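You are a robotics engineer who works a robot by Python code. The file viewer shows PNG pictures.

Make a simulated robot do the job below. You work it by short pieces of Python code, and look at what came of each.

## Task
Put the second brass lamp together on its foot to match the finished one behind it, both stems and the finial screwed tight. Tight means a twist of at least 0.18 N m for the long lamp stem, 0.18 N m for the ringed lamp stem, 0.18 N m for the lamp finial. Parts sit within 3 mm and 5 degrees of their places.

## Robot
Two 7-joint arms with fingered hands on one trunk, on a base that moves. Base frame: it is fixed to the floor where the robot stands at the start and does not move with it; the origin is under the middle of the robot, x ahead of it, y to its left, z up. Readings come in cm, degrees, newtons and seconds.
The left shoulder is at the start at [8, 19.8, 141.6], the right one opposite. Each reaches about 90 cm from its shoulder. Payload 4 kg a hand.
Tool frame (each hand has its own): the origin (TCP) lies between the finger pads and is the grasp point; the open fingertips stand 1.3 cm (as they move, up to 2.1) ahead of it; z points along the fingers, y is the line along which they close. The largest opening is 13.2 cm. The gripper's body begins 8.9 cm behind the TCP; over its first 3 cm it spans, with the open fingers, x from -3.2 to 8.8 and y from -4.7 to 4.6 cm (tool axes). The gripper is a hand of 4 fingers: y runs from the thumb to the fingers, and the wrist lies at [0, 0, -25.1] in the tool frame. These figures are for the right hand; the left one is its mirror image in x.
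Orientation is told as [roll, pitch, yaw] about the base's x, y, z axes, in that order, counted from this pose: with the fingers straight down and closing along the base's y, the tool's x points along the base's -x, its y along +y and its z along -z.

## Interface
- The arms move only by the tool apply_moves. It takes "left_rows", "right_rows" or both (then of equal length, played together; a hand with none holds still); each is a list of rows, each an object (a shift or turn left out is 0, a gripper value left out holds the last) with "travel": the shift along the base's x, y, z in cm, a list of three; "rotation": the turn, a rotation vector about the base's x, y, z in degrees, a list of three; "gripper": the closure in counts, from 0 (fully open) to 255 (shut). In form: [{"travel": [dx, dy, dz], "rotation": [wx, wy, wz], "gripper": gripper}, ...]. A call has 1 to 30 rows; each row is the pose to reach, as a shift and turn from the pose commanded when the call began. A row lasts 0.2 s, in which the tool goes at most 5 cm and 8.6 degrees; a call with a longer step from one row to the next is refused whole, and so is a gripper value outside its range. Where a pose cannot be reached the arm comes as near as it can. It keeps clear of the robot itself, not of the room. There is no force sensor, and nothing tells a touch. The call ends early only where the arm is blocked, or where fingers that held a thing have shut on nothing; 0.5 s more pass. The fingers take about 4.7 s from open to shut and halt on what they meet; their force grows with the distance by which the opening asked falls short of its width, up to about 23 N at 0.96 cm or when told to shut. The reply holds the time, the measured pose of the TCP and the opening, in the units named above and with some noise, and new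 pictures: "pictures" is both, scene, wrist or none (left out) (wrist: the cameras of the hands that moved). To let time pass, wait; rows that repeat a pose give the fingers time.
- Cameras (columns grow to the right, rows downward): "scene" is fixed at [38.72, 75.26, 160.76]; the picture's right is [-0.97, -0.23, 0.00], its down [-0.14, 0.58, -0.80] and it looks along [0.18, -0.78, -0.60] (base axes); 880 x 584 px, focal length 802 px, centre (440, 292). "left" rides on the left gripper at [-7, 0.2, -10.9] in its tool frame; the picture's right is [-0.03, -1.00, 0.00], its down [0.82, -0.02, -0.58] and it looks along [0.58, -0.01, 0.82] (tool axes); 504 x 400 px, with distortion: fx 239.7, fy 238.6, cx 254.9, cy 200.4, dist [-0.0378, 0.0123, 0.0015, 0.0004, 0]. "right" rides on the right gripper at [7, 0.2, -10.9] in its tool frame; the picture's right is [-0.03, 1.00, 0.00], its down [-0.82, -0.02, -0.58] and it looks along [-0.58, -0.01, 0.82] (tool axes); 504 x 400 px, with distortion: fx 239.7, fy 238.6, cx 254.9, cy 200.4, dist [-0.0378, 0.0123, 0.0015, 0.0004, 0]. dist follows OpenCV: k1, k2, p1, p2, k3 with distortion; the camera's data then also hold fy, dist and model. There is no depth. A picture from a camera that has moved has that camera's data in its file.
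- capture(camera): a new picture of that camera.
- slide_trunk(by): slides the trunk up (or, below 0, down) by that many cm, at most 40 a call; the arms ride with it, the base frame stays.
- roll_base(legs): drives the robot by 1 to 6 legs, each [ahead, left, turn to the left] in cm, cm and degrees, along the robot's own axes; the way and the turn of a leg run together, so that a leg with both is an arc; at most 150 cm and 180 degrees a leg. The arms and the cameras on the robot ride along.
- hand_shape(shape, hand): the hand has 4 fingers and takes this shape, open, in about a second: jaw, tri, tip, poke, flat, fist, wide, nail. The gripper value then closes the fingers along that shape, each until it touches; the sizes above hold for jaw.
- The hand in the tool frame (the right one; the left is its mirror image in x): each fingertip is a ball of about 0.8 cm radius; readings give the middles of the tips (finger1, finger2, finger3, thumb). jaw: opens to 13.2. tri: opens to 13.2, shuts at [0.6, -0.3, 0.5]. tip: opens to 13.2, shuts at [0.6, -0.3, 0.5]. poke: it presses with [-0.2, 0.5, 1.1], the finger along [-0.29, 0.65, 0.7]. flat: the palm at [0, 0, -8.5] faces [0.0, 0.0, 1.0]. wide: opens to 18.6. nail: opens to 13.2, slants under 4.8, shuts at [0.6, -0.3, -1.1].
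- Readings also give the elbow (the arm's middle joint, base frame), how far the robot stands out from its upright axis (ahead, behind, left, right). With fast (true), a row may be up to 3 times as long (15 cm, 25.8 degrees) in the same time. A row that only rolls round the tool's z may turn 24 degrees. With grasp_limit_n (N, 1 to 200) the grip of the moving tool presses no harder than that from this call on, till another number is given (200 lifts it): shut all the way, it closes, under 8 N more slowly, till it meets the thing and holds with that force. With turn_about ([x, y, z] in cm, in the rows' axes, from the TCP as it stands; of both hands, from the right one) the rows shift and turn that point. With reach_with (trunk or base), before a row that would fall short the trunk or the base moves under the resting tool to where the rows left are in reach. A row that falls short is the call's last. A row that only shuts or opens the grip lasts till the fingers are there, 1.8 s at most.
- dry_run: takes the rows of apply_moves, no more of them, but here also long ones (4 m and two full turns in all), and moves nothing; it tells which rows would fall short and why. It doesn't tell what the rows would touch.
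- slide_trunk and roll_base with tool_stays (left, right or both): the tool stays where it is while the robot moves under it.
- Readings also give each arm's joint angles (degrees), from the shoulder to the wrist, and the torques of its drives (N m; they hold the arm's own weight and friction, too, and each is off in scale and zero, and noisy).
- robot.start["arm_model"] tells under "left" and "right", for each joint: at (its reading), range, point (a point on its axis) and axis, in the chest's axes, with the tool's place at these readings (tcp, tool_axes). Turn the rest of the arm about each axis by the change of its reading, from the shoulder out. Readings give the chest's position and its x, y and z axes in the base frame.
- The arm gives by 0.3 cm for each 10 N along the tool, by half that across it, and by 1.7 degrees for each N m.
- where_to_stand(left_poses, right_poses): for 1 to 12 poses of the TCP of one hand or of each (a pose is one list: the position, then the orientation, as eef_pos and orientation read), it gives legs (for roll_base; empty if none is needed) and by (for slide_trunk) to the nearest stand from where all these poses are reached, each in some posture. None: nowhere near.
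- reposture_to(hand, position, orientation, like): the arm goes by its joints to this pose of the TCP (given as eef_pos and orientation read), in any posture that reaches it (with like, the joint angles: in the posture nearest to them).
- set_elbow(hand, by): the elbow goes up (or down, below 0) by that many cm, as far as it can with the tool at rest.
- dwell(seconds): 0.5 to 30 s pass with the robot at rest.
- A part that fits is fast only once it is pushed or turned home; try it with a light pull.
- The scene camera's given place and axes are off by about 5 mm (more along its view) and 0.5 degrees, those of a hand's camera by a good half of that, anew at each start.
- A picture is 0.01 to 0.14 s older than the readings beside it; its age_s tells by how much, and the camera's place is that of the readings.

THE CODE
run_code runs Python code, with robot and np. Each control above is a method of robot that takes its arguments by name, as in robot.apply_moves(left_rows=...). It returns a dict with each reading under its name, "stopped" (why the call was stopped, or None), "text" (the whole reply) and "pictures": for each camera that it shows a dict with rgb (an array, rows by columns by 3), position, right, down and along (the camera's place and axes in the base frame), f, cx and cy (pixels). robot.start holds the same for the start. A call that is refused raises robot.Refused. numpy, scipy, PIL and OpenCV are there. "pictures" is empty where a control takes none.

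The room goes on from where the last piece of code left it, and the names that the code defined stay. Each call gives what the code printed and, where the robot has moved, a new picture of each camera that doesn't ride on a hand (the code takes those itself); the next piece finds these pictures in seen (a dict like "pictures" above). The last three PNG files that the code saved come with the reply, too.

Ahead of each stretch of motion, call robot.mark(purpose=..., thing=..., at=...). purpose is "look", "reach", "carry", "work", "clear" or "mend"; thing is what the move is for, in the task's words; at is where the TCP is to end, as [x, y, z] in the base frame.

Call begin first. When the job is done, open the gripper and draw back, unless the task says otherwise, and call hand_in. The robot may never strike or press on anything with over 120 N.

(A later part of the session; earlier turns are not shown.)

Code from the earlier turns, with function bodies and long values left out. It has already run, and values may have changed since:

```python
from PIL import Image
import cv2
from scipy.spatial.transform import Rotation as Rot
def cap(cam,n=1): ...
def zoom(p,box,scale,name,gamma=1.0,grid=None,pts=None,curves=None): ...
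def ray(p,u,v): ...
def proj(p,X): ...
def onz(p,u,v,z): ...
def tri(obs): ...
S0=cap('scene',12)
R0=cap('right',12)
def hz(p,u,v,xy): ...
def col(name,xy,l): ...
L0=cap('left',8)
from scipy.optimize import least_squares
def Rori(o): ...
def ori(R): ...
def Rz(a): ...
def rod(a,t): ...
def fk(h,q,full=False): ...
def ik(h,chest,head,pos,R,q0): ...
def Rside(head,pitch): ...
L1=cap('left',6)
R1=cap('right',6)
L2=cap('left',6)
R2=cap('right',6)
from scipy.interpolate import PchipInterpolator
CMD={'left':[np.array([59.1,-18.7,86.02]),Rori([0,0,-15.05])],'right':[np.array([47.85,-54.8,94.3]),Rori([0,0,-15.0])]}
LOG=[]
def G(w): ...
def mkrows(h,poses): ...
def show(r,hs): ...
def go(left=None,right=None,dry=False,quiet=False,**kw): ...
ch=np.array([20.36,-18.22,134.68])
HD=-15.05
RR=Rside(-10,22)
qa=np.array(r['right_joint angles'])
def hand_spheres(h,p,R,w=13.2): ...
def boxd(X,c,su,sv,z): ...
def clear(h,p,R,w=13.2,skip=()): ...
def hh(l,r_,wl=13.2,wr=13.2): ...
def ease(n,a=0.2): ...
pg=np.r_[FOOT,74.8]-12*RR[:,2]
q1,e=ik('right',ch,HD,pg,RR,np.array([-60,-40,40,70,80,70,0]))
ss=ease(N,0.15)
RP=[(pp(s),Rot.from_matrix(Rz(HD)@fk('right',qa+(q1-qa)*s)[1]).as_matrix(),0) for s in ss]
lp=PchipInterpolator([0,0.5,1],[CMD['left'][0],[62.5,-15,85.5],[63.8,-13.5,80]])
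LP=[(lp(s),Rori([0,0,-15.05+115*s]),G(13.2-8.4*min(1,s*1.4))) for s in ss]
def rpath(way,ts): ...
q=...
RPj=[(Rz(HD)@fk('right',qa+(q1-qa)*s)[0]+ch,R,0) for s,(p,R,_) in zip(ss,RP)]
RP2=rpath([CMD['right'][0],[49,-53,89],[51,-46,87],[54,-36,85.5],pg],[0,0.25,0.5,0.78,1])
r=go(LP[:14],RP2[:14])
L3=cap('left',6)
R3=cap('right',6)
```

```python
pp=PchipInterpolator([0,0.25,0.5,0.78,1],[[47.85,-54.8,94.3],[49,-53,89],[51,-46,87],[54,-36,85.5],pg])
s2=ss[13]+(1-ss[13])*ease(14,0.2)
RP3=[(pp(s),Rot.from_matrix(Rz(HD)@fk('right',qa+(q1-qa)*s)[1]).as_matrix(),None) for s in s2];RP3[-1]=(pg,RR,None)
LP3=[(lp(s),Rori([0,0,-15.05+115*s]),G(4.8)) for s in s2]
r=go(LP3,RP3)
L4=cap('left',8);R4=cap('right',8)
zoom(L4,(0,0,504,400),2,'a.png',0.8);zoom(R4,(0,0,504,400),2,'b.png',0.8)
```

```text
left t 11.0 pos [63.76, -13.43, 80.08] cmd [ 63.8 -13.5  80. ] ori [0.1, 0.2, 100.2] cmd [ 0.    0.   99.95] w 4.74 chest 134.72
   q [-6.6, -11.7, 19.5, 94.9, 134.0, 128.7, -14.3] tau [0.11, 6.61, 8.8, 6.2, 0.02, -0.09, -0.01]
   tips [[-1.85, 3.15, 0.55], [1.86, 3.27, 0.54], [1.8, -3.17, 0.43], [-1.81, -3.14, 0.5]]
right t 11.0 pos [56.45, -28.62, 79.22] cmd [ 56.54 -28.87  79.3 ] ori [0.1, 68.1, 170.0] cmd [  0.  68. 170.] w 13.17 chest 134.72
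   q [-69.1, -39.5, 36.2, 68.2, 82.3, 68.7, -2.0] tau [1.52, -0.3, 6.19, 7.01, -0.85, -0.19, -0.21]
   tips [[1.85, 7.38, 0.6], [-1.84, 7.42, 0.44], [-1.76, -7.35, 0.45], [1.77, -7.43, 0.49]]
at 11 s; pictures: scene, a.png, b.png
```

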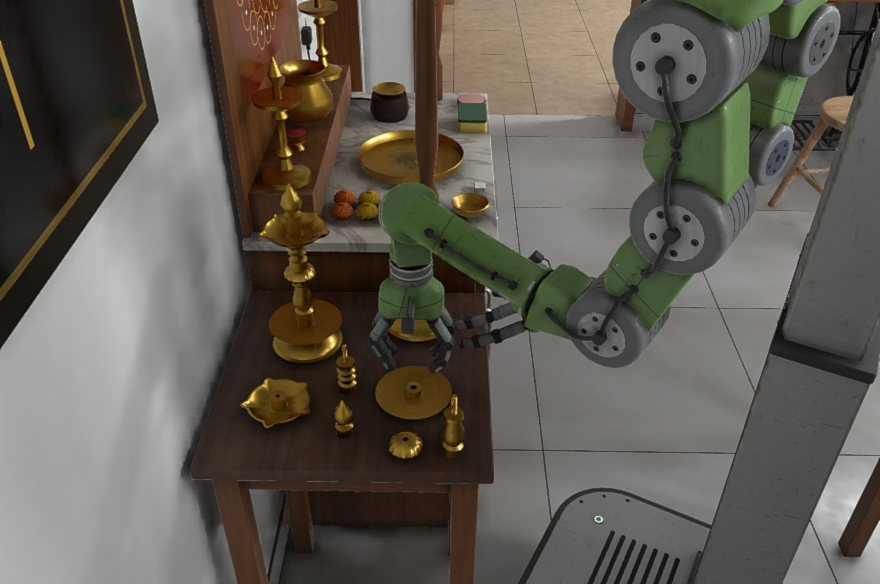

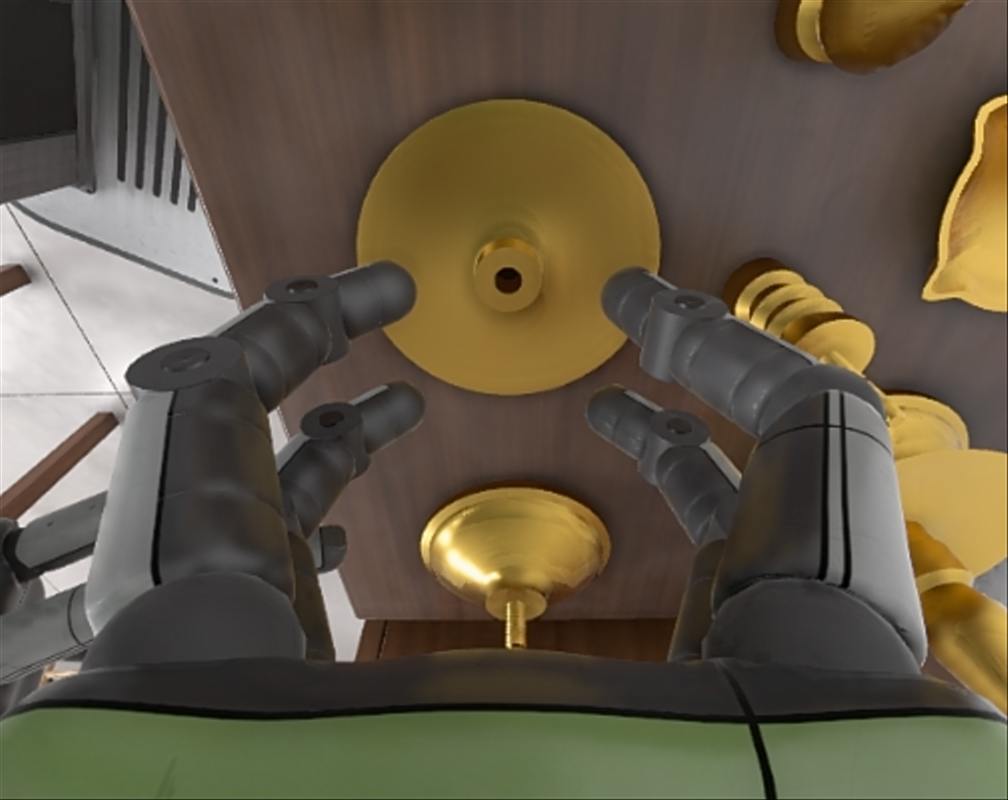

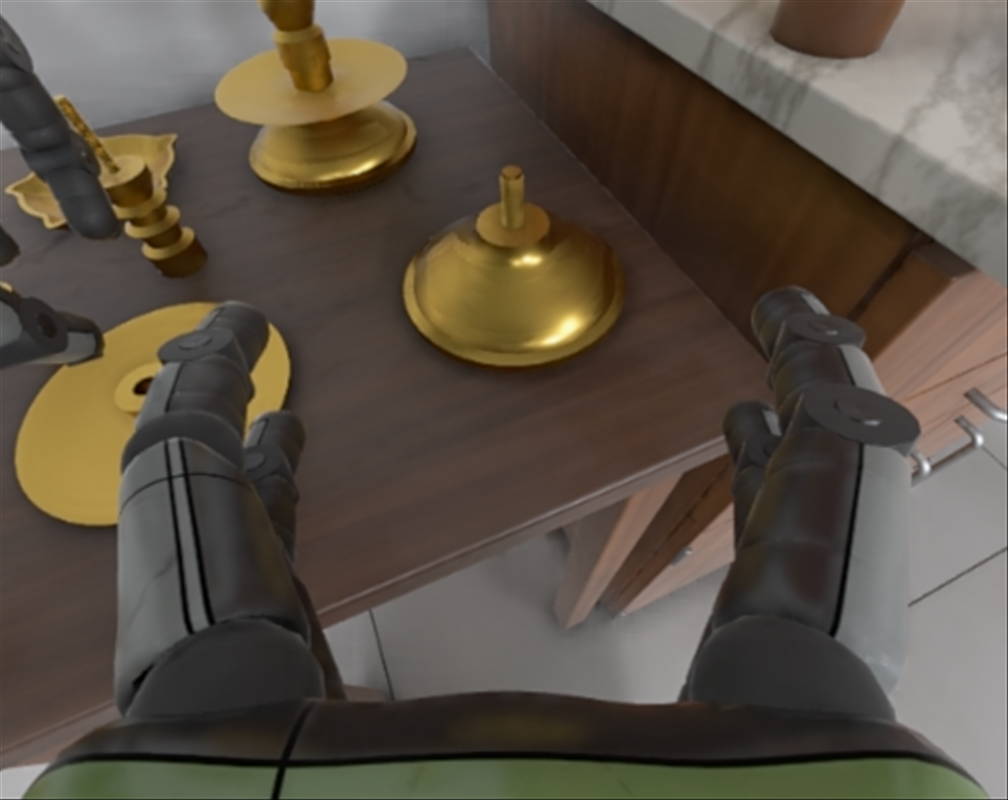

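```python
from scipy.ndimage import map_coordinates,gaussian_filter1d
# mount corrections, in each camera's own axes: shift (cm), turn (deg)
MC={'left':np.zeros(6),'right':np.zeros(6),'scene':np.zeros(6)}
for p in (L0,L1,L2,L3,L4): p['cam']='left'
for p in (R0,R1,R2,R3,R4): p['cam']='right'
S0['cam']='scene'
_cap=cap
def cap(c,n=8):
    p=_cap(c,n);p['cam']=c
    if c in CMD: p['cmd']=[CMD[c][0].copy(),CMD[c][1].copy()]
    p['read']=LOG[-1][0];return p
def camR(p):
    U,_,V=np.linalg.svd(np.stack([p['right'],p['down'],p['along']],1));return U@V
def cor(p,m=None,e=None):
    m=MC[p['cam']] if m is None else m
    e=p.get('e',np.zeros(6)) if e is None else e
    m=m+e;C=camR(p);q=dict(p);q['position']=p['position']+C@m[:3];C=C@Rot.from_rotvec(m[3:],degrees=True).as_matrix()
    q['right'],q['down'],q['along']=C.T;return q
def circ(c,r_,n=90,a0=0,a1=360,R=None):
    a=np.radians(np.linspace(a0,a1,n,endpoint=False));P=np.stack([r_*np.cos(a),r_*np.sin(a),0*a],1)
    if R is not None: P=P@R.T
    return np.array(c)+P
def edges(p,uv,w=4,mode='rgb',thr=6,sign=0,closed=True):
    t=(np.roll(uv,-1,0)-np.roll(uv,1,0)) if closed else np.gradient(uv,axis=0)
    n=np.stack([t[:,1],-t[:,0]],1);n/=np.linalg.norm(n,axis=1)[:,None]
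    if np.mean(np.sum(n*(uv-uv.mean(0)),1))<0:n=-n
    s=np.arange(-w-1,w+1.01,0.1);H,W=p['rgb'].shape[:2];out=[]
    im=p['rgb'];chs={'rgb':[im[...,0],im[...,1],im[...,2]],'y':[(im[...,0]+im[...,1])/2-im[...,2]],'l':[im@[0.3,0.59,0.11]]}[mode]
    for q,nn in zip(uv,n):
        X=q+s[:,None]*nn
        if X.min()<1 or X[:,0].max()>W-2 or X[:,1].max()>H-2: continue
        g=np.array([gaussian_filter1d(map_coordinates(c,[X[:,1],X[:,0]],order=1),6,order=1)*10 for c in chs])
        g=np.linalg.norm(g,axis=0) if sign==0 else g[0]*sign
        i=10+np.argmax(g[10:-10])
        if g[i]>thr and 10<i<len(s)-11: out.append(X[i])
    return np.array(out).reshape(-1,2)
def cdist(uv,E):
    d=np.linalg.norm(E[:,None]-uv[None],axis=2);i=d.argmin(1)
    t=np.roll(uv,-1,0)-np.roll(uv,1,0);n=np.stack([t[:,1],-t[:,0]],1);n/=np.linalg.norm(n,axis=1)[:,None]
    if np.mean(np.sum(n*(uv-uv.mean(0)),1))<0:n=-n
    return np.sum((E-uv[i])*n[i],1)
def fitc(p,c,r_,w=(6,2.5,1.5),free='xyr',R=None,mask=None,**kw):
    c=np.array(c,float);q=cor(p)
    for ww in w:
        E=edges(p,proj(q,circ(c,r_,120,R=R)),ww,**kw)
        if mask is not None: E=E[mask(E)]
        def un(x): 
            d=dict(zip(free,x));return c+[d.get('x',0),d.get('y',0),d.get('z',0)],r_+d.get('r',0)
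        f=lambda x:cdist(proj(q,circ(*un(x),360,R=R)),E)
        o=least_squares(f,np.zeros(len(free)),loss='cauchy',f_scale=0.4,diff_step=None);c,r_=un(o.x)
    k=np.abs(o.fun)<0.8
    return c,r_,E[k],np.std(o.fun[k])
OBS=[];tiles=[]
for n,p in dict(L1=L1,L2=L2,L3=L3,L4=L4,R0=R0,R4=R4,S0=S0).items():
    c,r_,E,sd=fitc(p,[63.8,-13.5,72.35],6.1,mode='y',sign=-1,thr=8);c,r_,E,sd=fitc(p,c,r_,w=(1.5,),mode='l',sign=-1,thr=8);print(n,'rim',c,round(r_,3),len(E),round(sd,2));OBS.append((n,p,'prim',E));Es=[E]
    if n!='R4':
        c,r_,E,sd=fitc(p,[c[0],c[1],73.55],0.55,w=(3,2,1.5),mode='l',sign=1,thr=8);print(n,'hole',c,round(r_,3),len(E),round(sd,2));OBS.append((n,p,'phole',E));Es.append(E)
    u=proj(p,c)[0];tiles.append(zoom(p,(u[0]-100,u[1]-100,u[0]+100.01,u[1]+100.01),2,None,0.8,curves=Es))
Image.fromarray(np.vstack([np.hstack(tiles[:3]),np.hstack(tiles[3:6])])).save('a.png')
zoom(R4,(190,70,320,200),8,'b.png',0.8,10);zoom(L4,(200,230,320,335),8,'c.png',0.8,10)
```

```text
L1 rim [ 64.08 -13.35  72.35] 6.006 120 0.09
L1 hole [ 64.09 -13.41  73.55] 0.519 120 0.11
L2 rim [ 64.08 -13.6   72.35] 5.965 104 0.1
L2 hole [ 64.1  -13.67  73.55] 0.519 120 0.07
L3 rim [ 63.91 -13.23  72.35] 6.01 120 0.12
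L3 hole [ 63.95 -13.19  73.55] 0.521 120 0.11
L4 rim [ 63.74 -13.22  72.35] 6.0 102 0.13
L4 hole [ 63.72 -13.12  73.55] 0.523 120 0.12
R0 rim [ 64.2  -13.34  72.35] 6.035 120 0.09
R0 hole [ 63.94 -13.47  73.55] 0.439 120 0.05
R4 rim [ 63.58 -13.77  72.35] 5.862 79 0.17
S0 rim [ 63.83 -13.72  72.35] 6.063 93 0.13
S0 hole [ 63.74 -13.45  73.55] 0.466 120 0.07
at 11 s; pictures: a.png, b.png, c.png
```

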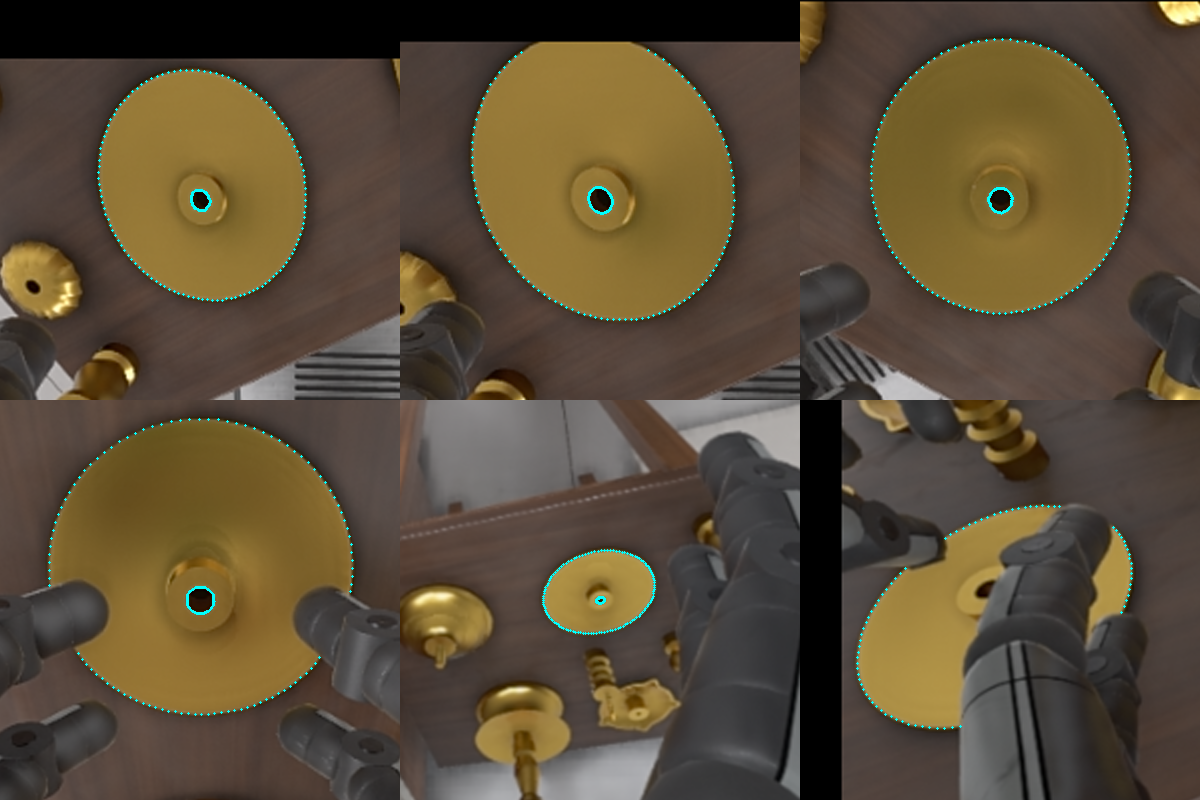

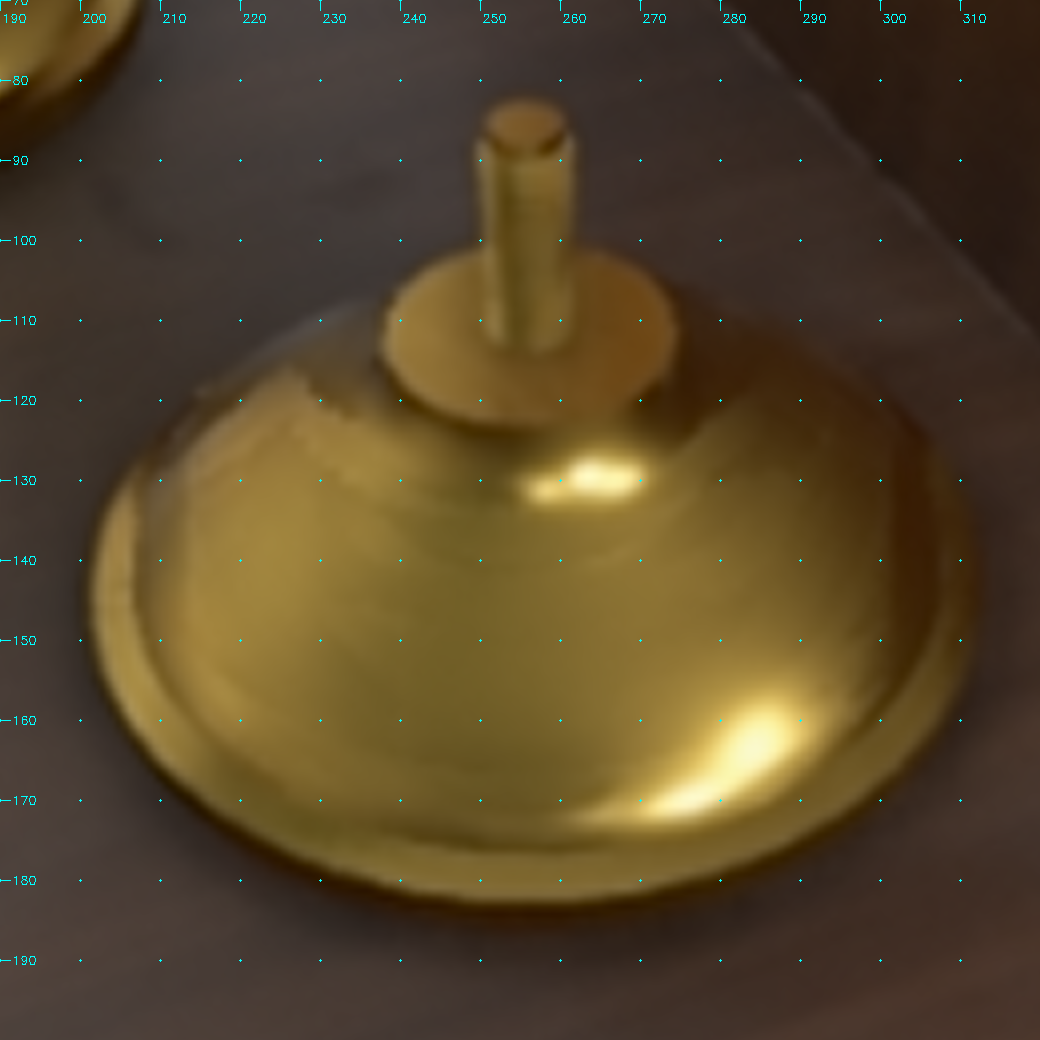

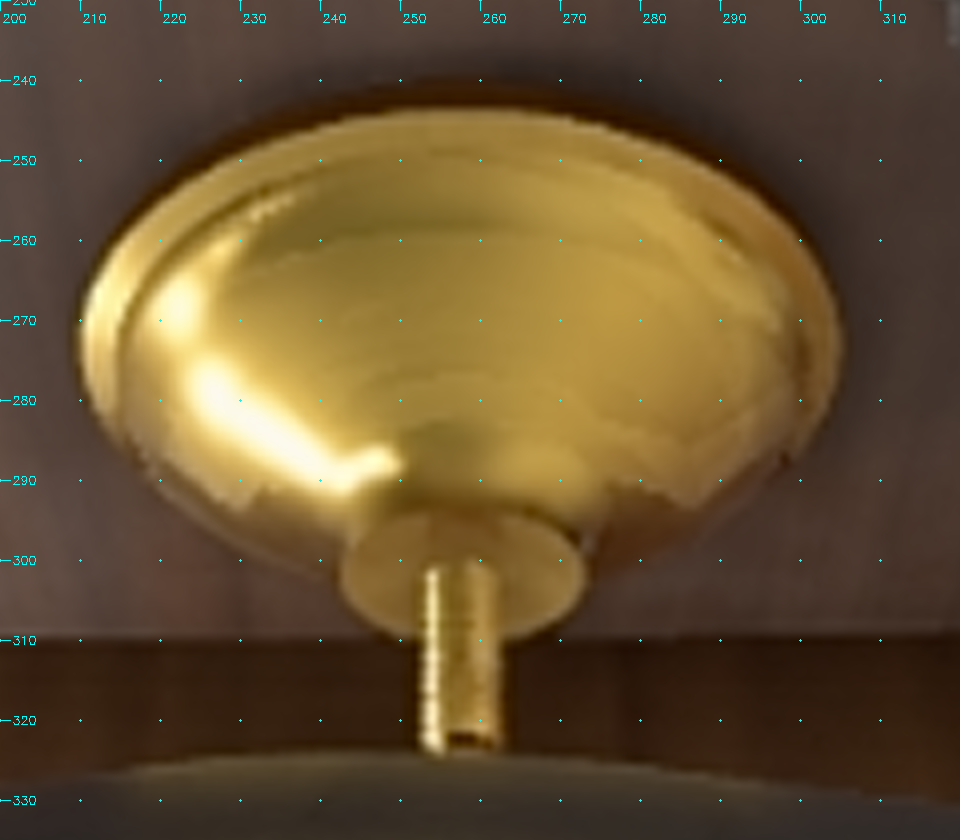

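```python
NOM={}
for h,sx in (('left',-1),('right',1)):
    a=np.array([-sx*0.578,-0.0145,0.816]);a/=np.linalg.norm(a);rt=np.cross([0,0,1.],a)*-1;rt/=np.linalg.norm(rt);dn=np.cross(a,rt)
    NOM[h]=dict(position=np.array([sx*7,0.2,-10.9]),right=rt,down=dn,along=a);print(h,rt,dn,a)
for p,(rr,cm) in ((L3,LOG[0]),(L4,LOG[1]),(R3,LOG[0]),(R4,LOG[1]),(L0,(robot.start,None)),(R0,(robot.start,None))):
    h=p['cam'];Rt=Rori(rr[h+'_orientation']);print(h,Rt.T@(p['position']-rr[h+'_eef_pos']),np.round(Rt.T@p['right'],4).tolist(),np.round(Rt.T@p['along'],4).tolist())
def toolcam(p):
    q=dict(p);q.update(NOM[p['cam']]);q['e']=np.zeros(6);return q
def sil(q,c,r_,n=90):
    d=np.array(c)-q['position'];D=np.linalg.norm(d);d/=D;u=np.cross(d,[0,1.,0]);u/=np.linalg.norm(u);v=np.cross(u,d)
    a=np.linspace(0,2*np.pi,n,endpoint=False);N_=np.cos(a)[:,None]*v+np.sin(a)[:,None]*u
    return proj(q,c-d*r_*r_/D+N_*r_*np.sqrt(1-(r_/D)**2))
tiles=[]
for p,w in ((L0,13.19),(L3,6.73),(L4,4.74),(R0,13.17)):
    q=cor(toolcam(p));cs=[sil(q,[x,s*(w/2+0.8),0.5],0.8,50) for x in (-1.8,1.8) for s in(-1,1)]
    tiles.append(zoom(p,(80,120,424,240),3.5,None,0.7,curves=cs))
Image.fromarray(np.vstack(tiles)).save('a.png')
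```

```text
left [-0.03 -1.    0.  ] [ 0.82 -0.02 -0.58] [ 0.58 -0.01  0.82]
right [-0.03  1.   -0.  ] [-0.82 -0.02 -0.58] [-0.58 -0.01  0.82]
left [ -7.04   0.25 -10.86] [-0.0257, -0.9997, 0.0007] [0.5785, -0.0142, 0.8156]
left [ -7.01   0.05 -10.91] [-0.025, -0.9997, 0.0006] [0.5756, -0.0139, 0.8177]
right [  6.86   0.32 -10.98] [-0.0255, 0.9997, 0.0009] [-0.5766, -0.0154, 0.8169]
right [  6.94   0.22 -10.76] [-0.0246, 0.9998, -0.0012] [-0.5766, -0.0133, 0.817]
left [ -6.91   0.19 -10.85] [-0.0266, -0.9997, 0.0001] [0.5774, -0.0153, 0.8163]
right [  6.93   0.09 -10.88] [-0.0255, 0.9997, -0.0009] [-0.576, -0.014, 0.8174]
at 11 s; pictures: a.png
```

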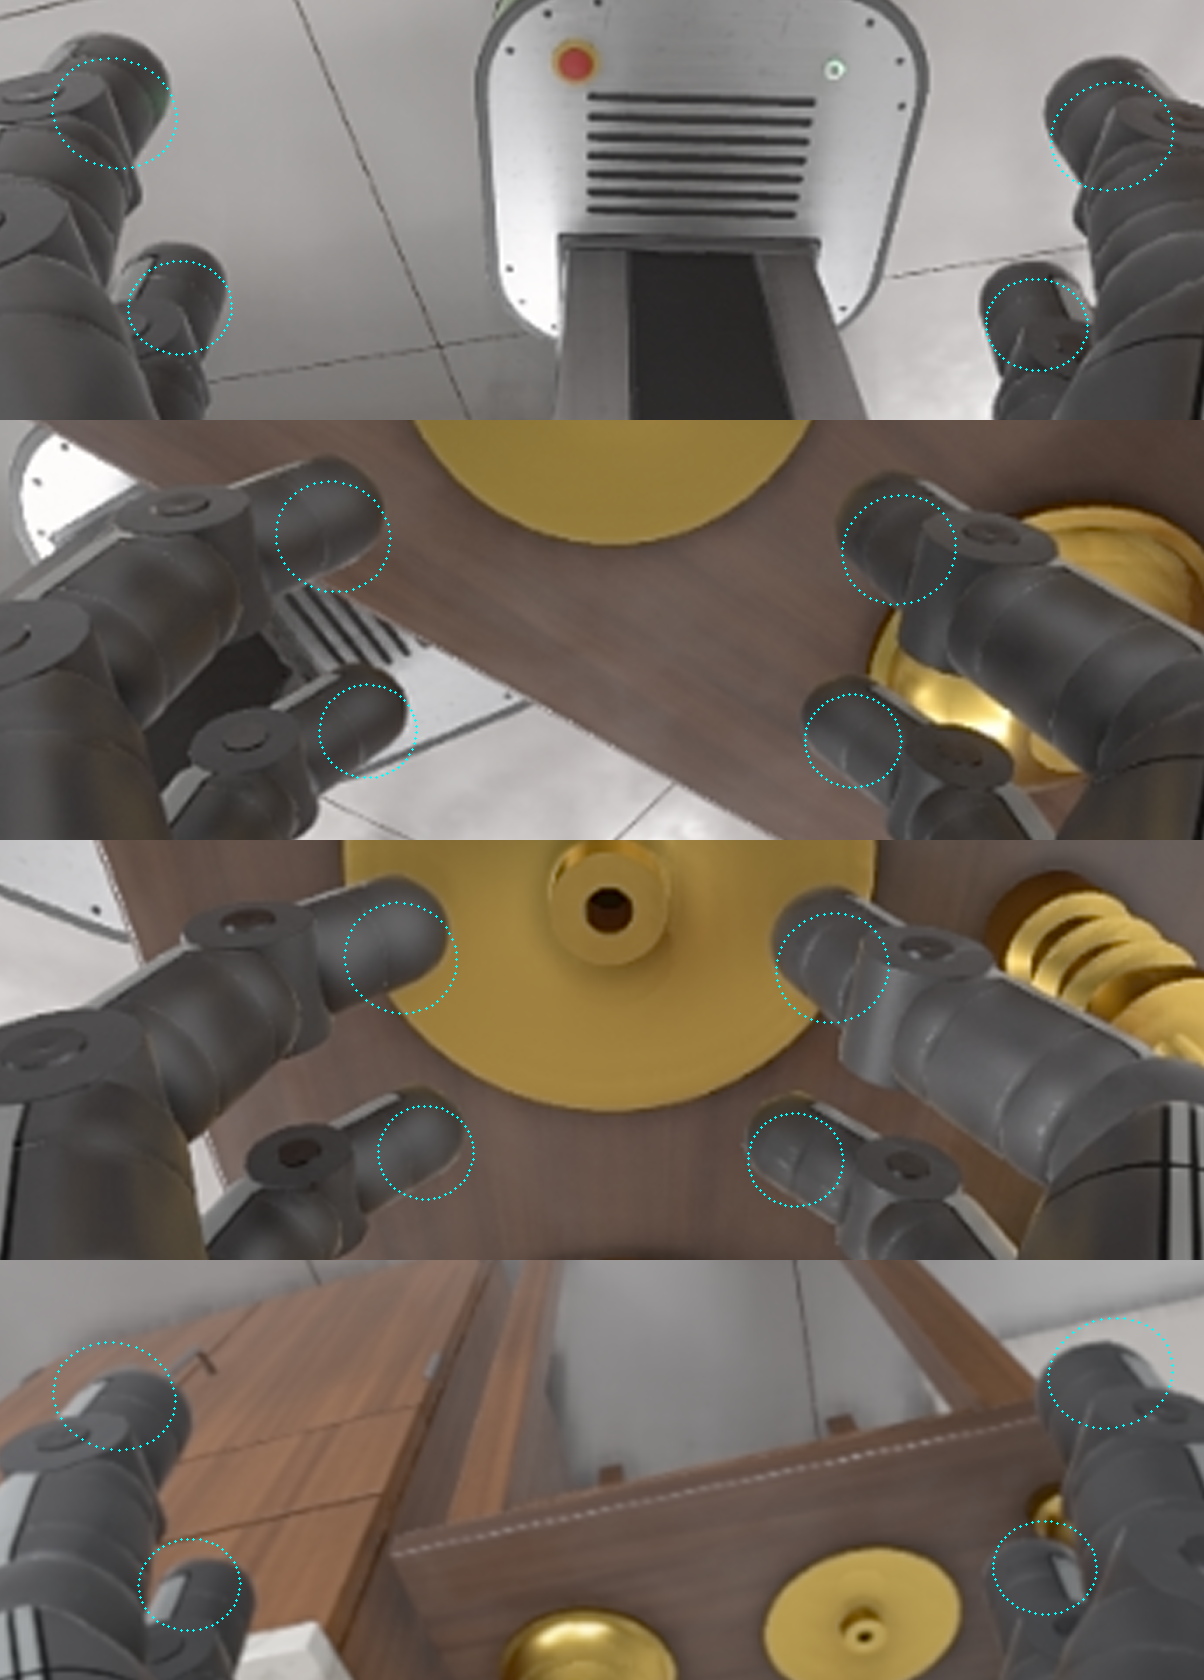

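```python
for h,sx in (('left',-1),('right',1)):
    a=np.array([-sx*0.5766,-0.0143,0.8169]);a/=np.linalg.norm(a);rt=-np.cross([0,0,1.],a);rt/=np.linalg.norm(rt)
    NOM[h]=dict(position=np.array([sx*6.97,0.18,-10.87]),right=rt,down=np.cross(a,rt),along=a)
MC['left']=np.array([0.1,0.33,0,0,0,0]);MC['right']=np.array([0,-0.42,-0.2,0,0,0])
def tipobs(w_=2.5):
    T=[];tiles=[]
    for p,w in ((L0,13.19),(L2,13.19),(L3,6.73),(L4,4.74),(R0,13.17),(R3,13.17),(R4,13.17)):
        q=cor(toolcam(p));Es=[]
        for x in (-1.8,1.8):
            for s in(-1,1):
                c=np.array([x,s*(w/2+0.8),0.5]);uv=sil(q,c,0.8,72);m=uv.mean(0);E=edges(p,uv,w_,thr=7)
                if not len(E): continue
                d=E-m;ang=np.degrees(np.arctan2(-d[:,1],d[:,0]*np.sign(255-m[0])))
                E=E[(ang>(0 if w>10 else -30))&(ang<(85 if w>10 else 70))]
                if len(E)>3:T.append((p,c,E));Es.append(E)
        tiles.append(zoom(p,(80,120,424,240),3,None,0.7,curves=Es))
    return T,tiles
for it in range(3):
    TIP,tiles=tipobs(2.5 if it==0 else 1.5)
    for h in ('left','right'):
        f=lambda m:np.r_[np.concatenate([cdist(sil(cor(toolcam(p),m[:6]),c,0.8+m[6],180),E) for p,c,E in TIP if p['cam']==h]),m[:3]/0.3*0.5,m[3:6]/0.3*0.5]
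        o=least_squares(f,np.r_[MC[h],0],loss='soft_l1',f_scale=0.4);MC[h]=o.x[:6];print(h,o.x,np.std(o.fun))
Image.fromarray(np.vstack([tiles[i] for i in(0,3,4,6)])).save('a.png')
for n,p in dict(L1=L1,L2=L2,L3=L3,L4=L4,R0=R0,R4=R4).items():
    print(n,fitc(p,[63.8,-13.5,72.35],6.0,mode='l',sign=-1,thr=8)[:2],fitc(p,[63.8,-13.5,73.55],0.52,w=(3,2,1.5),mode='l',sign=1,thr=8)[:2])
```

```text
left [ 0.02  0.76 -0.12  1.46  0.22  0.06 -0.06] 0.5078897742968657
right [-0.07 -0.43 -0.35 -0.22  0.14  0.09  0.06] 0.36250598877154017
left [ 0.04  0.78 -0.12  1.55  0.19 -0.04 -0.05] 0.34903241345653563
right [-0.04 -0.44 -0.41 -0.34  0.01  0.09  0.04] 0.28799110575338044
left [ 0.04  0.78 -0.13  1.56  0.18 -0.07 -0.05] 0.3630708027092345
right [-0.04 -0.37 -0.48 -0.21  0.03  0.05  0.  ] 0.3401334400453189
L1 (array([ 64.34, -13.43,  72.35]), np.float64(6.08713591712428)) (array([ 64.29, -13.47,  73.55]), np.float64(0.5261125781175914))
L2 (array([ 64.16, -13.59,  72.35]), np.float64(6.07064914579053)) (array([ 64.1 , -13.65,  73.55]), np.float64(0.5280886483480968))
L3 (array([ 64.02, -13.27,  72.35]), np.float64(6.10317965451803)) (array([ 64.01, -13.28,  73.55]), np.float64(0.5300112699030942))
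L4 (array([ 63.86, -13.33,  72.35]), np.float64(6.087522550372399)) (array([ 63.86, -13.32,  73.55]), np.float64(0.53076840053091))
R0 (array([ 64.06, -13.23,  72.35]), np.float64(6.094219380492117)) (array([ 63.8 , -13.36,  73.55]), np.float64(0.4435870235634732))
R4 (array([ 64.04, -13.3 ,  72.35]), np.float64(6.050967029183166)) (array([ 63.81, -13.52,  73.55]), np.float64(0.4930709448769628))
at 11 s; pictures: a.png
```

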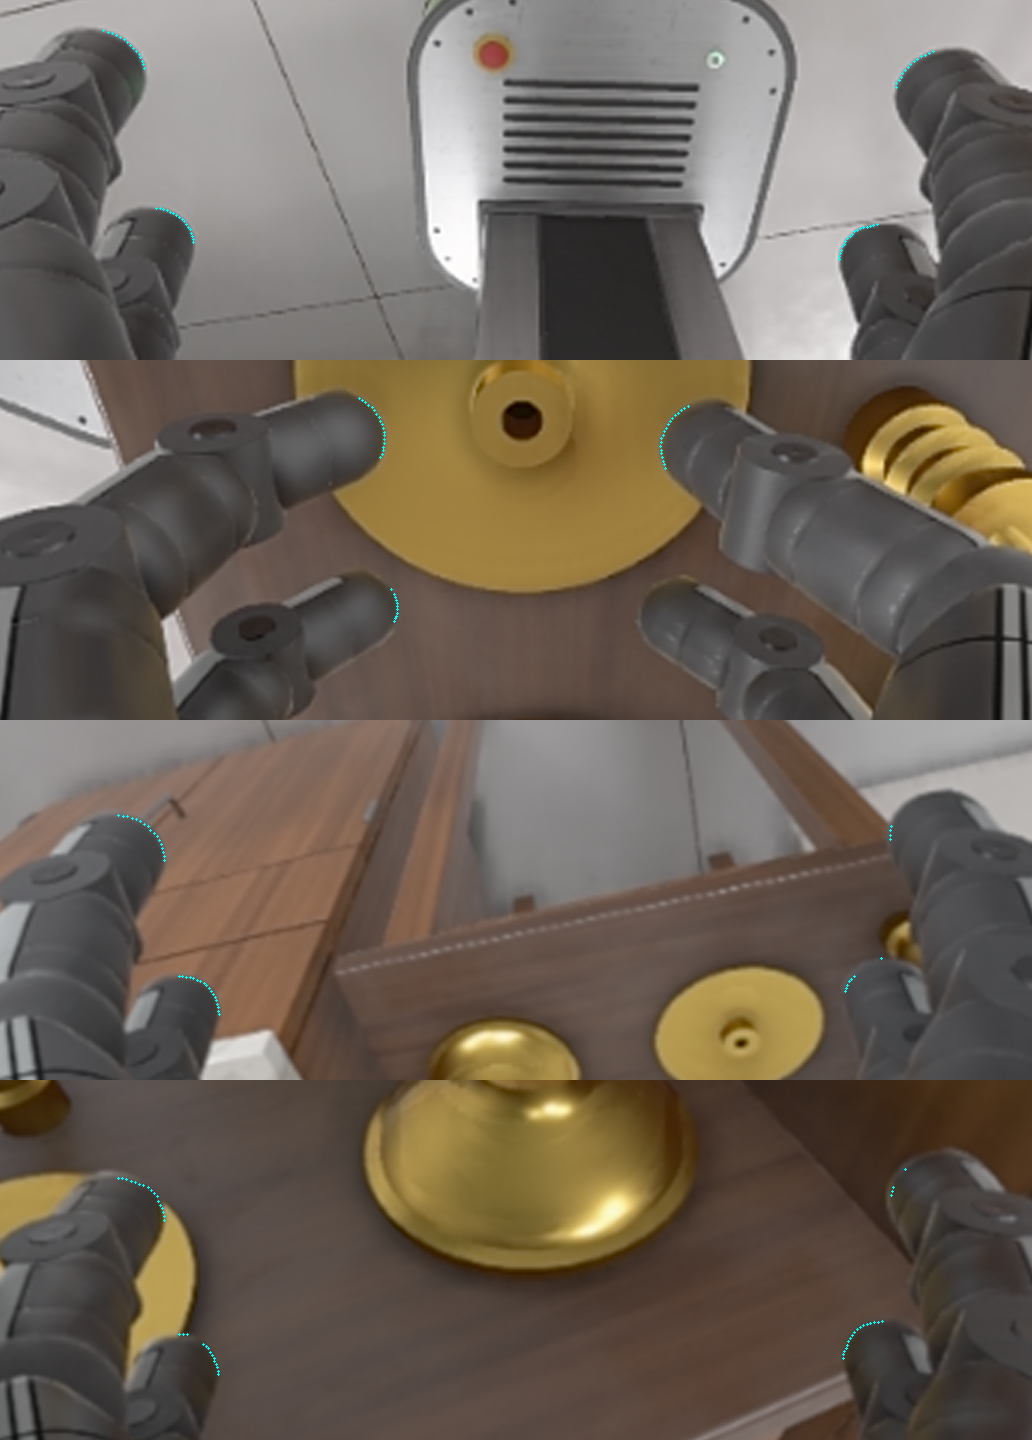

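```python
MC['left']=np.array([0.08,0.42,-0.1,0.2,0.05,0]);MC['right']=np.array([-0.04,-0.37,-0.45,-0.2,0,0])
PICS=dict(L1=L1,L2=L2,L3=L3,L4=L4,R0=R0,R4=R4,S0=S0)
OBS=[o for o in OBS if o[2] in('prim','phole')];tiles=[]
def add(n,name,c,r_,mask=None,w=(4,2,1.5),box=70,**kw):
    p=PICS[n];kw.setdefault('mode','l');kw.setdefault('sign',-1);kw.setdefault('thr',6)
    c,r_,E,sd=fitc(p,c,r_,w=w,mask=mask,**kw);print(n,name,c,round(r_,3),len(E),round(sd,2));OBS.append((n,p,name,E))
    u=proj(cor(p),c)[0];tiles.append(cv2.resize(zoom(p,(u[0]-box,u[1]-box,u[0]+box,u[1]+box),150/box,None,0.8,curves=[E]),(300,300)));return c,r_
def sheet(tiles,name,nc=4):
    t=list(tiles)
    while len(t)%nc:t.append(t[0]*0)
    Image.fromarray(np.vstack([np.hstack(t[i:i+nc]) for i in range(0,len(t),nc)])).save(name)
F=[67.6,-30.7]
add('L1','frim',F+[72.5],5.8);add('L2','frim',F+[72.5],5.8);add('L4','frim',F+[72.5],5.8,lambda E:E[:,1]<276)
add('R4','frim',F+[72.5],5.8,lambda E:(E[:,1]>140)&(E[:,0]<305));add('S0','frim',F+[72.5],5.8,lambda E:E[:,1]>318)
add('R4','ftop',F+[76.3],1.6,box=30);add('L4','ftop',F+[76.3],1.6,lambda E:E[:,1]>299,box=30)
add('R4','fstud',list(onz(cor(R4),255.7,85.8,79.1)),0.4,w=(1.5,1.2),box=12)
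add('L1','khole',list(onz(cor(L1),117,113.5,74.2)),0.42,sign=1,box=25,w=(2,1.5));add('L2','khole',list(onz(cor(L2),84,132,74.2)),0.42,sign=1,box=25,w=(2,1.5));add('S0','khole',list(onz(cor(S0),405,438.7,74.2)),0.42,sign=1,box=25,w=(2,1.5))
add('L1','ltop',list(onz(cor(L1),140,177.5,79.8)),1.4,box=25);add('L3','ltop',list(onz(cor(L3),61,94,79.8)),1.4,box=35)
add('L4','rtop',list(onz(cor(L4),418,172,77.8)),1.4,box=35);add('R4','rtop',list(onz(cor(R4),62,85,77.8)),1.4,box=25)
sheet(tiles,'a.png')
```

```text
L1 frim [ 67.93 -31.05  72.5 ] 5.885 48 0.13
L2 frim [ 67.92 -31.2   72.5 ] 5.861 44 0.13
L4 frim [ 67.94 -31.12  72.5 ] 5.86 59 0.1
R4 frim [ 68.08 -30.88  72.5 ] 5.832 48 0.1
S0 frim [ 67.71 -31.28  72.5 ] 5.861 62 0.11
R4 ftop [ 67.62 -30.8   76.3 ] 1.676 96 0.15
L4 ftop [ 67.81 -30.54  76.3 ] 1.681 65 0.14
R4 fstud [ 67.25 -30.73  79.1 ] 0.368 111 0.13
L1 khole [61.95 -1.76 74.2 ] 0.421 120 0.09
L2 khole [61.92 -2.06 74.2 ] 0.418 120 0.1
S0 khole [61.95 -1.96 74.2 ] 0.375 120 0.07
L1 ltop [55.49 -3.89 79.8 ] 1.182 51 0.24
L3 ltop [55.4  -3.71 79.8 ] 1.343 40 0.13
L4 rtop [ 74.39 -12.25  77.8 ] 1.406 67 0.18
R4 rtop [ 74.03 -12.85  77.8 ] 1.127 55 0.42
at 11 s; pictures: a.png
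```

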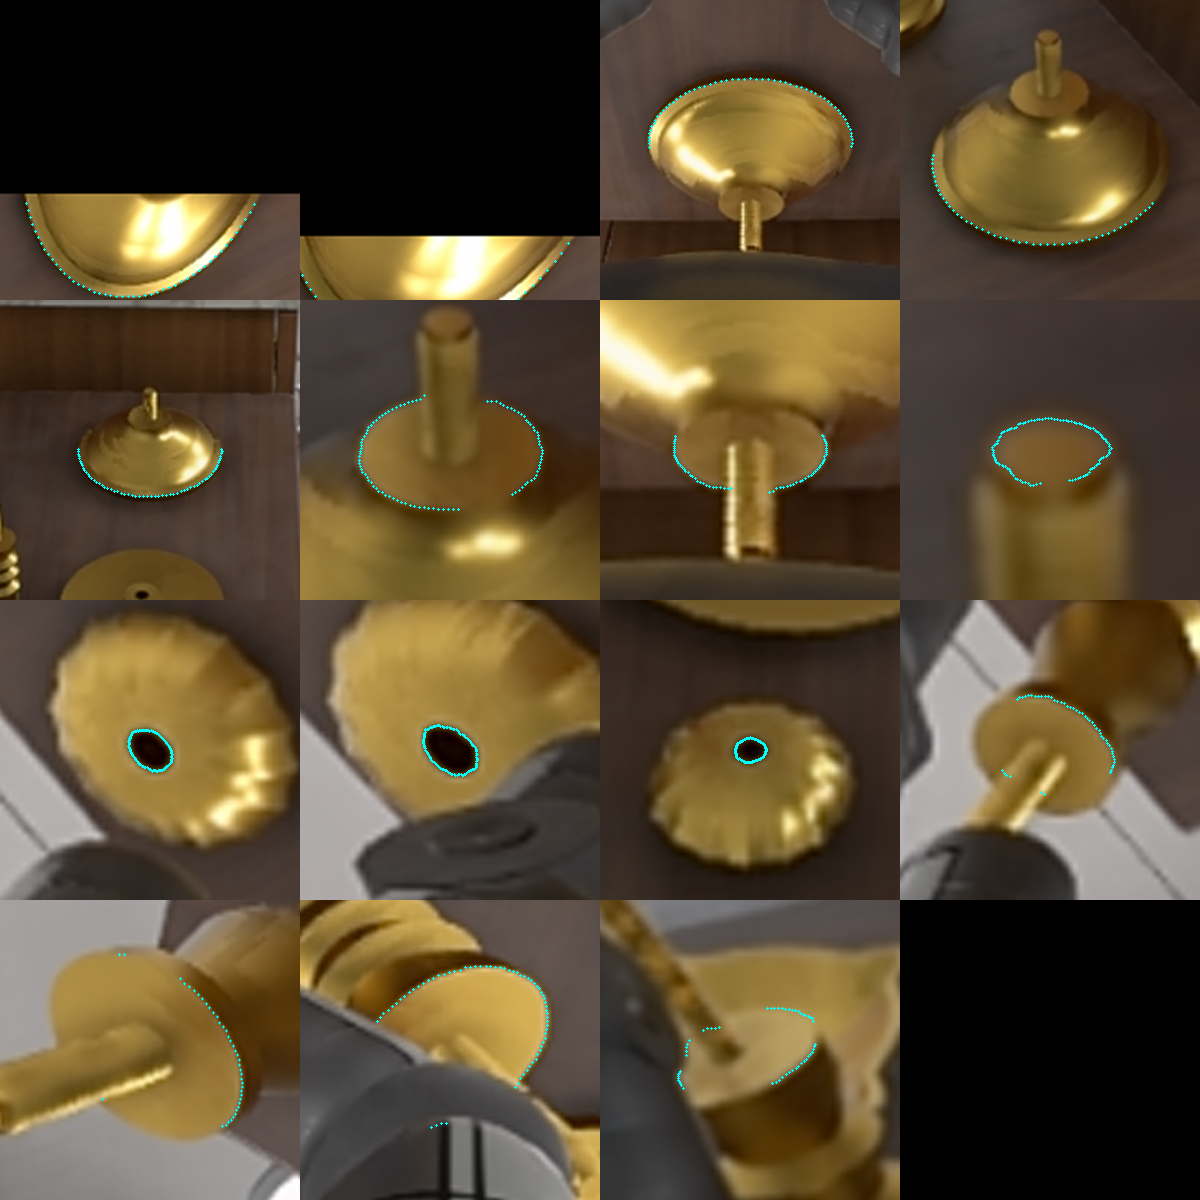

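```python
OBS=[o for o in OBS if o[2] not in('ltop','rtop')]
XY={'p':[63.9,-13.4],'f':[67.9,-31.0],'k':[61.95,-2.0]}
ZR={'prim':[72.35,6.05],'phole':[73.55,0.53],'frim':[72.5,5.85],'ftop':[76.2,1.68],'fstud':[78.9,0.38],'khole':[74.2,0.42]}
PTS=[('S0','ftop',416.8,304),('R0','ftop',247,250.3),('R0','fstud',246.8,259.9),('S0','fstud',417.2,291.5)]
SIG={'L1':3}
def bundle(fixm=False,verbose=True):
    names=[n for n in PICS if PICS[n]['cam']!='scene' and any(o[0]==n for o in OBS)]
    keys=[('m',h,6) for h in MC]+[('e',n,6) for n in names]+[('xy',k,2) for k in XY]+[('zr',k,2) for k in ZR]+[('b',h,1) for h in MC]+[('t','t',1)]
    x0=np.concatenate([MC[k] if t=='m' else PICS[k].get('e0',np.zeros(6)) if t=='e' else XY[k] if t=='xy' else ZR[k] if t=='zr' else [0] for t,k,n in keys]).astype(float)
    idx={};i=0
    for t,k,n in keys: idx[t,k]=slice(i,i+n);i+=n
    tc=np.array([0,-0.6,12.9])
    def ee(e): return np.r_[e[:3]-np.cross(np.radians(e[3:]),tc),e[3:]]
    def f(x):
        g=lambda t,k:x[idx[t,k]];res=[]
        Q={n:cor(p,g('m',p['cam']),ee(g('e',n)) if n in names else np.zeros(6)) for n,p in PICS.items()}
        for n,p,k,E in OBS:
            z,r_=g('zr',k);E=E[::3]
            d=cdist(proj(Q[n],circ(np.r_[g('xy',k[0]),z],r_,180)),E)-g('b',p['cam'])*(-1 if 'hole' in k else 1)
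            res.append(d/(0.3 if r_>2 else 0.5))
        for n,k,u,v in PTS: res.append((proj(Q[n],np.r_[g('xy',k[0]),g('zr',k)[0]])[0]-[u,v])/0.4)
        for p,c,E in TIP:
            if p is L2 or p is R3: continue
            res.append(cdist(sil(cor(toolcam(p),g('m',p['cam'])),c,0.8+g('t','t')[0],120),E[::3])/1.0)
        for h in MC: res.append(g('m',h)/([0.3]*6 if h!='scene' else [.5,.5,1,.5,.5,.5]));res.append(g('b',h)/0.3)
        for n in names: res.append(g('e',n)/(np.array([.06]*3+[.08]*3)*SIG.get(n,1)))
        res.append(g('t','t')/0.03)
        return np.concatenate(res)
    o=least_squares(f,x0,loss='soft_l1',f_scale=2,max_nfev=15);x=o.x;sd=np.sqrt(np.diag(np.linalg.pinv(o.jac.T@o.jac)))
    for t,k,n in keys:
        v=x[idx[t,k]]
        if t=='m':MC[k]=v
        if t=='e':PICS[k]['e0']=v;PICS[k]['e']=ee(v)
        if t=='xy':XY[k]=v
        if t=='zr':ZR[k]=v
        if verbose: print(t,k,np.round(v,3).tolist(),'+-',sd[idx[t,k]])
    print('cost',o.cost,len(o.fun))
bundle()
```

```text
m left [0.092, 0.367, -0.059, -0.092, -0.014, -0.092] +- [0.03 0.03 0.05 0.1  0.11 0.09]
m right [0.018, -0.333, -0.524, -0.158, -0.185, 0.101] +- [0.03 0.03 0.04 0.1  0.09 0.1 ]
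m scene [0.369, -0.321, 0.561, -0.131, -0.258, -0.463] +- [0.32 0.32 0.37 0.14 0.14 0.17]
e L1 [0.115, -0.147, 0.033, -0.054, 0.012, -0.057] +- [0.06 0.06 0.06 0.17 0.13 0.09]
e L2 [-0.099, 0.022, -0.073, 0.007, -0.053, 0.001] +- [0.04 0.04 0.04 0.07 0.07 0.06]
e L3 [0.017, -0.062, 0.049, 0.007, 0.009, 0.008] +- [0.04 0.04 0.04 0.08 0.08 0.08]
e L4 [-0.06, -0.017, 0.023, -0.035, 0.02, -0.009] +- [0.04 0.04 0.04 0.07 0.07 0.06]
e R0 [0.011, 0.026, 0.003, -0.039, -0.004, -0.037] +- [0.05 0.06 0.06 0.08 0.07 0.08]
e R4 [0.067, 0.002, -0.042, 0.024, 0.001, 0.051] +- [0.05 0.05 0.05 0.08 0.07 0.07]
xy p [63.812, -13.484] +- [0.04 0.04]
xy f [67.836, -30.918] +- [0.05 0.05]
xy k [61.893, -1.968] +- [0.05 0.06]
zr prim [72.674, 5.967] +- [0.06 0.02]
zr phole [73.593, 0.532] +- [0.06 0.01]
zr frim [72.753, 5.774] +- [0.07 0.02]
zr ftop [76.16, 1.68] +- [0.06 0.01]
zr fstud [78.767, 0.352] +- [0.06 0.01]
zr khole [74.359, 0.426] +- [0.06 0.01]
b left [0.096] +- [0.1]
b right [0.284] +- [0.06]
b scene [0.273] +- [0.07]
t t [-0.02] +- [0.01]
cost 56.50302382844721 955
at 11 s; pictures: none, as the robot has not moved
```

```python
q=cor(L4);c=XY['p']
zoom(L4,(225,110,285,170),14,'a.png',0.9,10,curves=[proj(q,circ(np.r_[c,73.59],1.3,40)),proj(q,circ(np.r_[c,72.45],1.3,20,10,190))])
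q=cor(S0);zoom(S0,(395,372,432,405),20,'b.png',0.8,10,curves=[proj(q,circ(np.r_[c,73.59],1.3,40)),proj(q,circ(np.r_[c,72.45],1.3,20,10,190))])
q=cor(R4);zoom(R4,(0,0,330,200),4,'c.png',0.6,20,curves=[proj(q,circ(np.r_[XY['f'],72.16],5.78,40,90,270))])
def toolpose(p):
    q=cor(p);t=cor(toolcam(p));R=camR(q)@camR(t).T;return q['position']-R@t['position'],R
for p in (L2,L3,L4,R4): a,b=toolpose(p);print(a,ori(b))
```

```text
[ 59.12 -18.61  86.02] [  0.08   0.17 -15.03]
[ 62.65 -14.77  85.24] [ 0.13  0.42 47.15]
[ 63.81 -13.37  80.09] [  0.12   0.16 100.23]
[ 56.49 -28.75  79.18] [  0.12  68.13 169.92]
at 11 s; pictures: a.png, b.png, c.png
```

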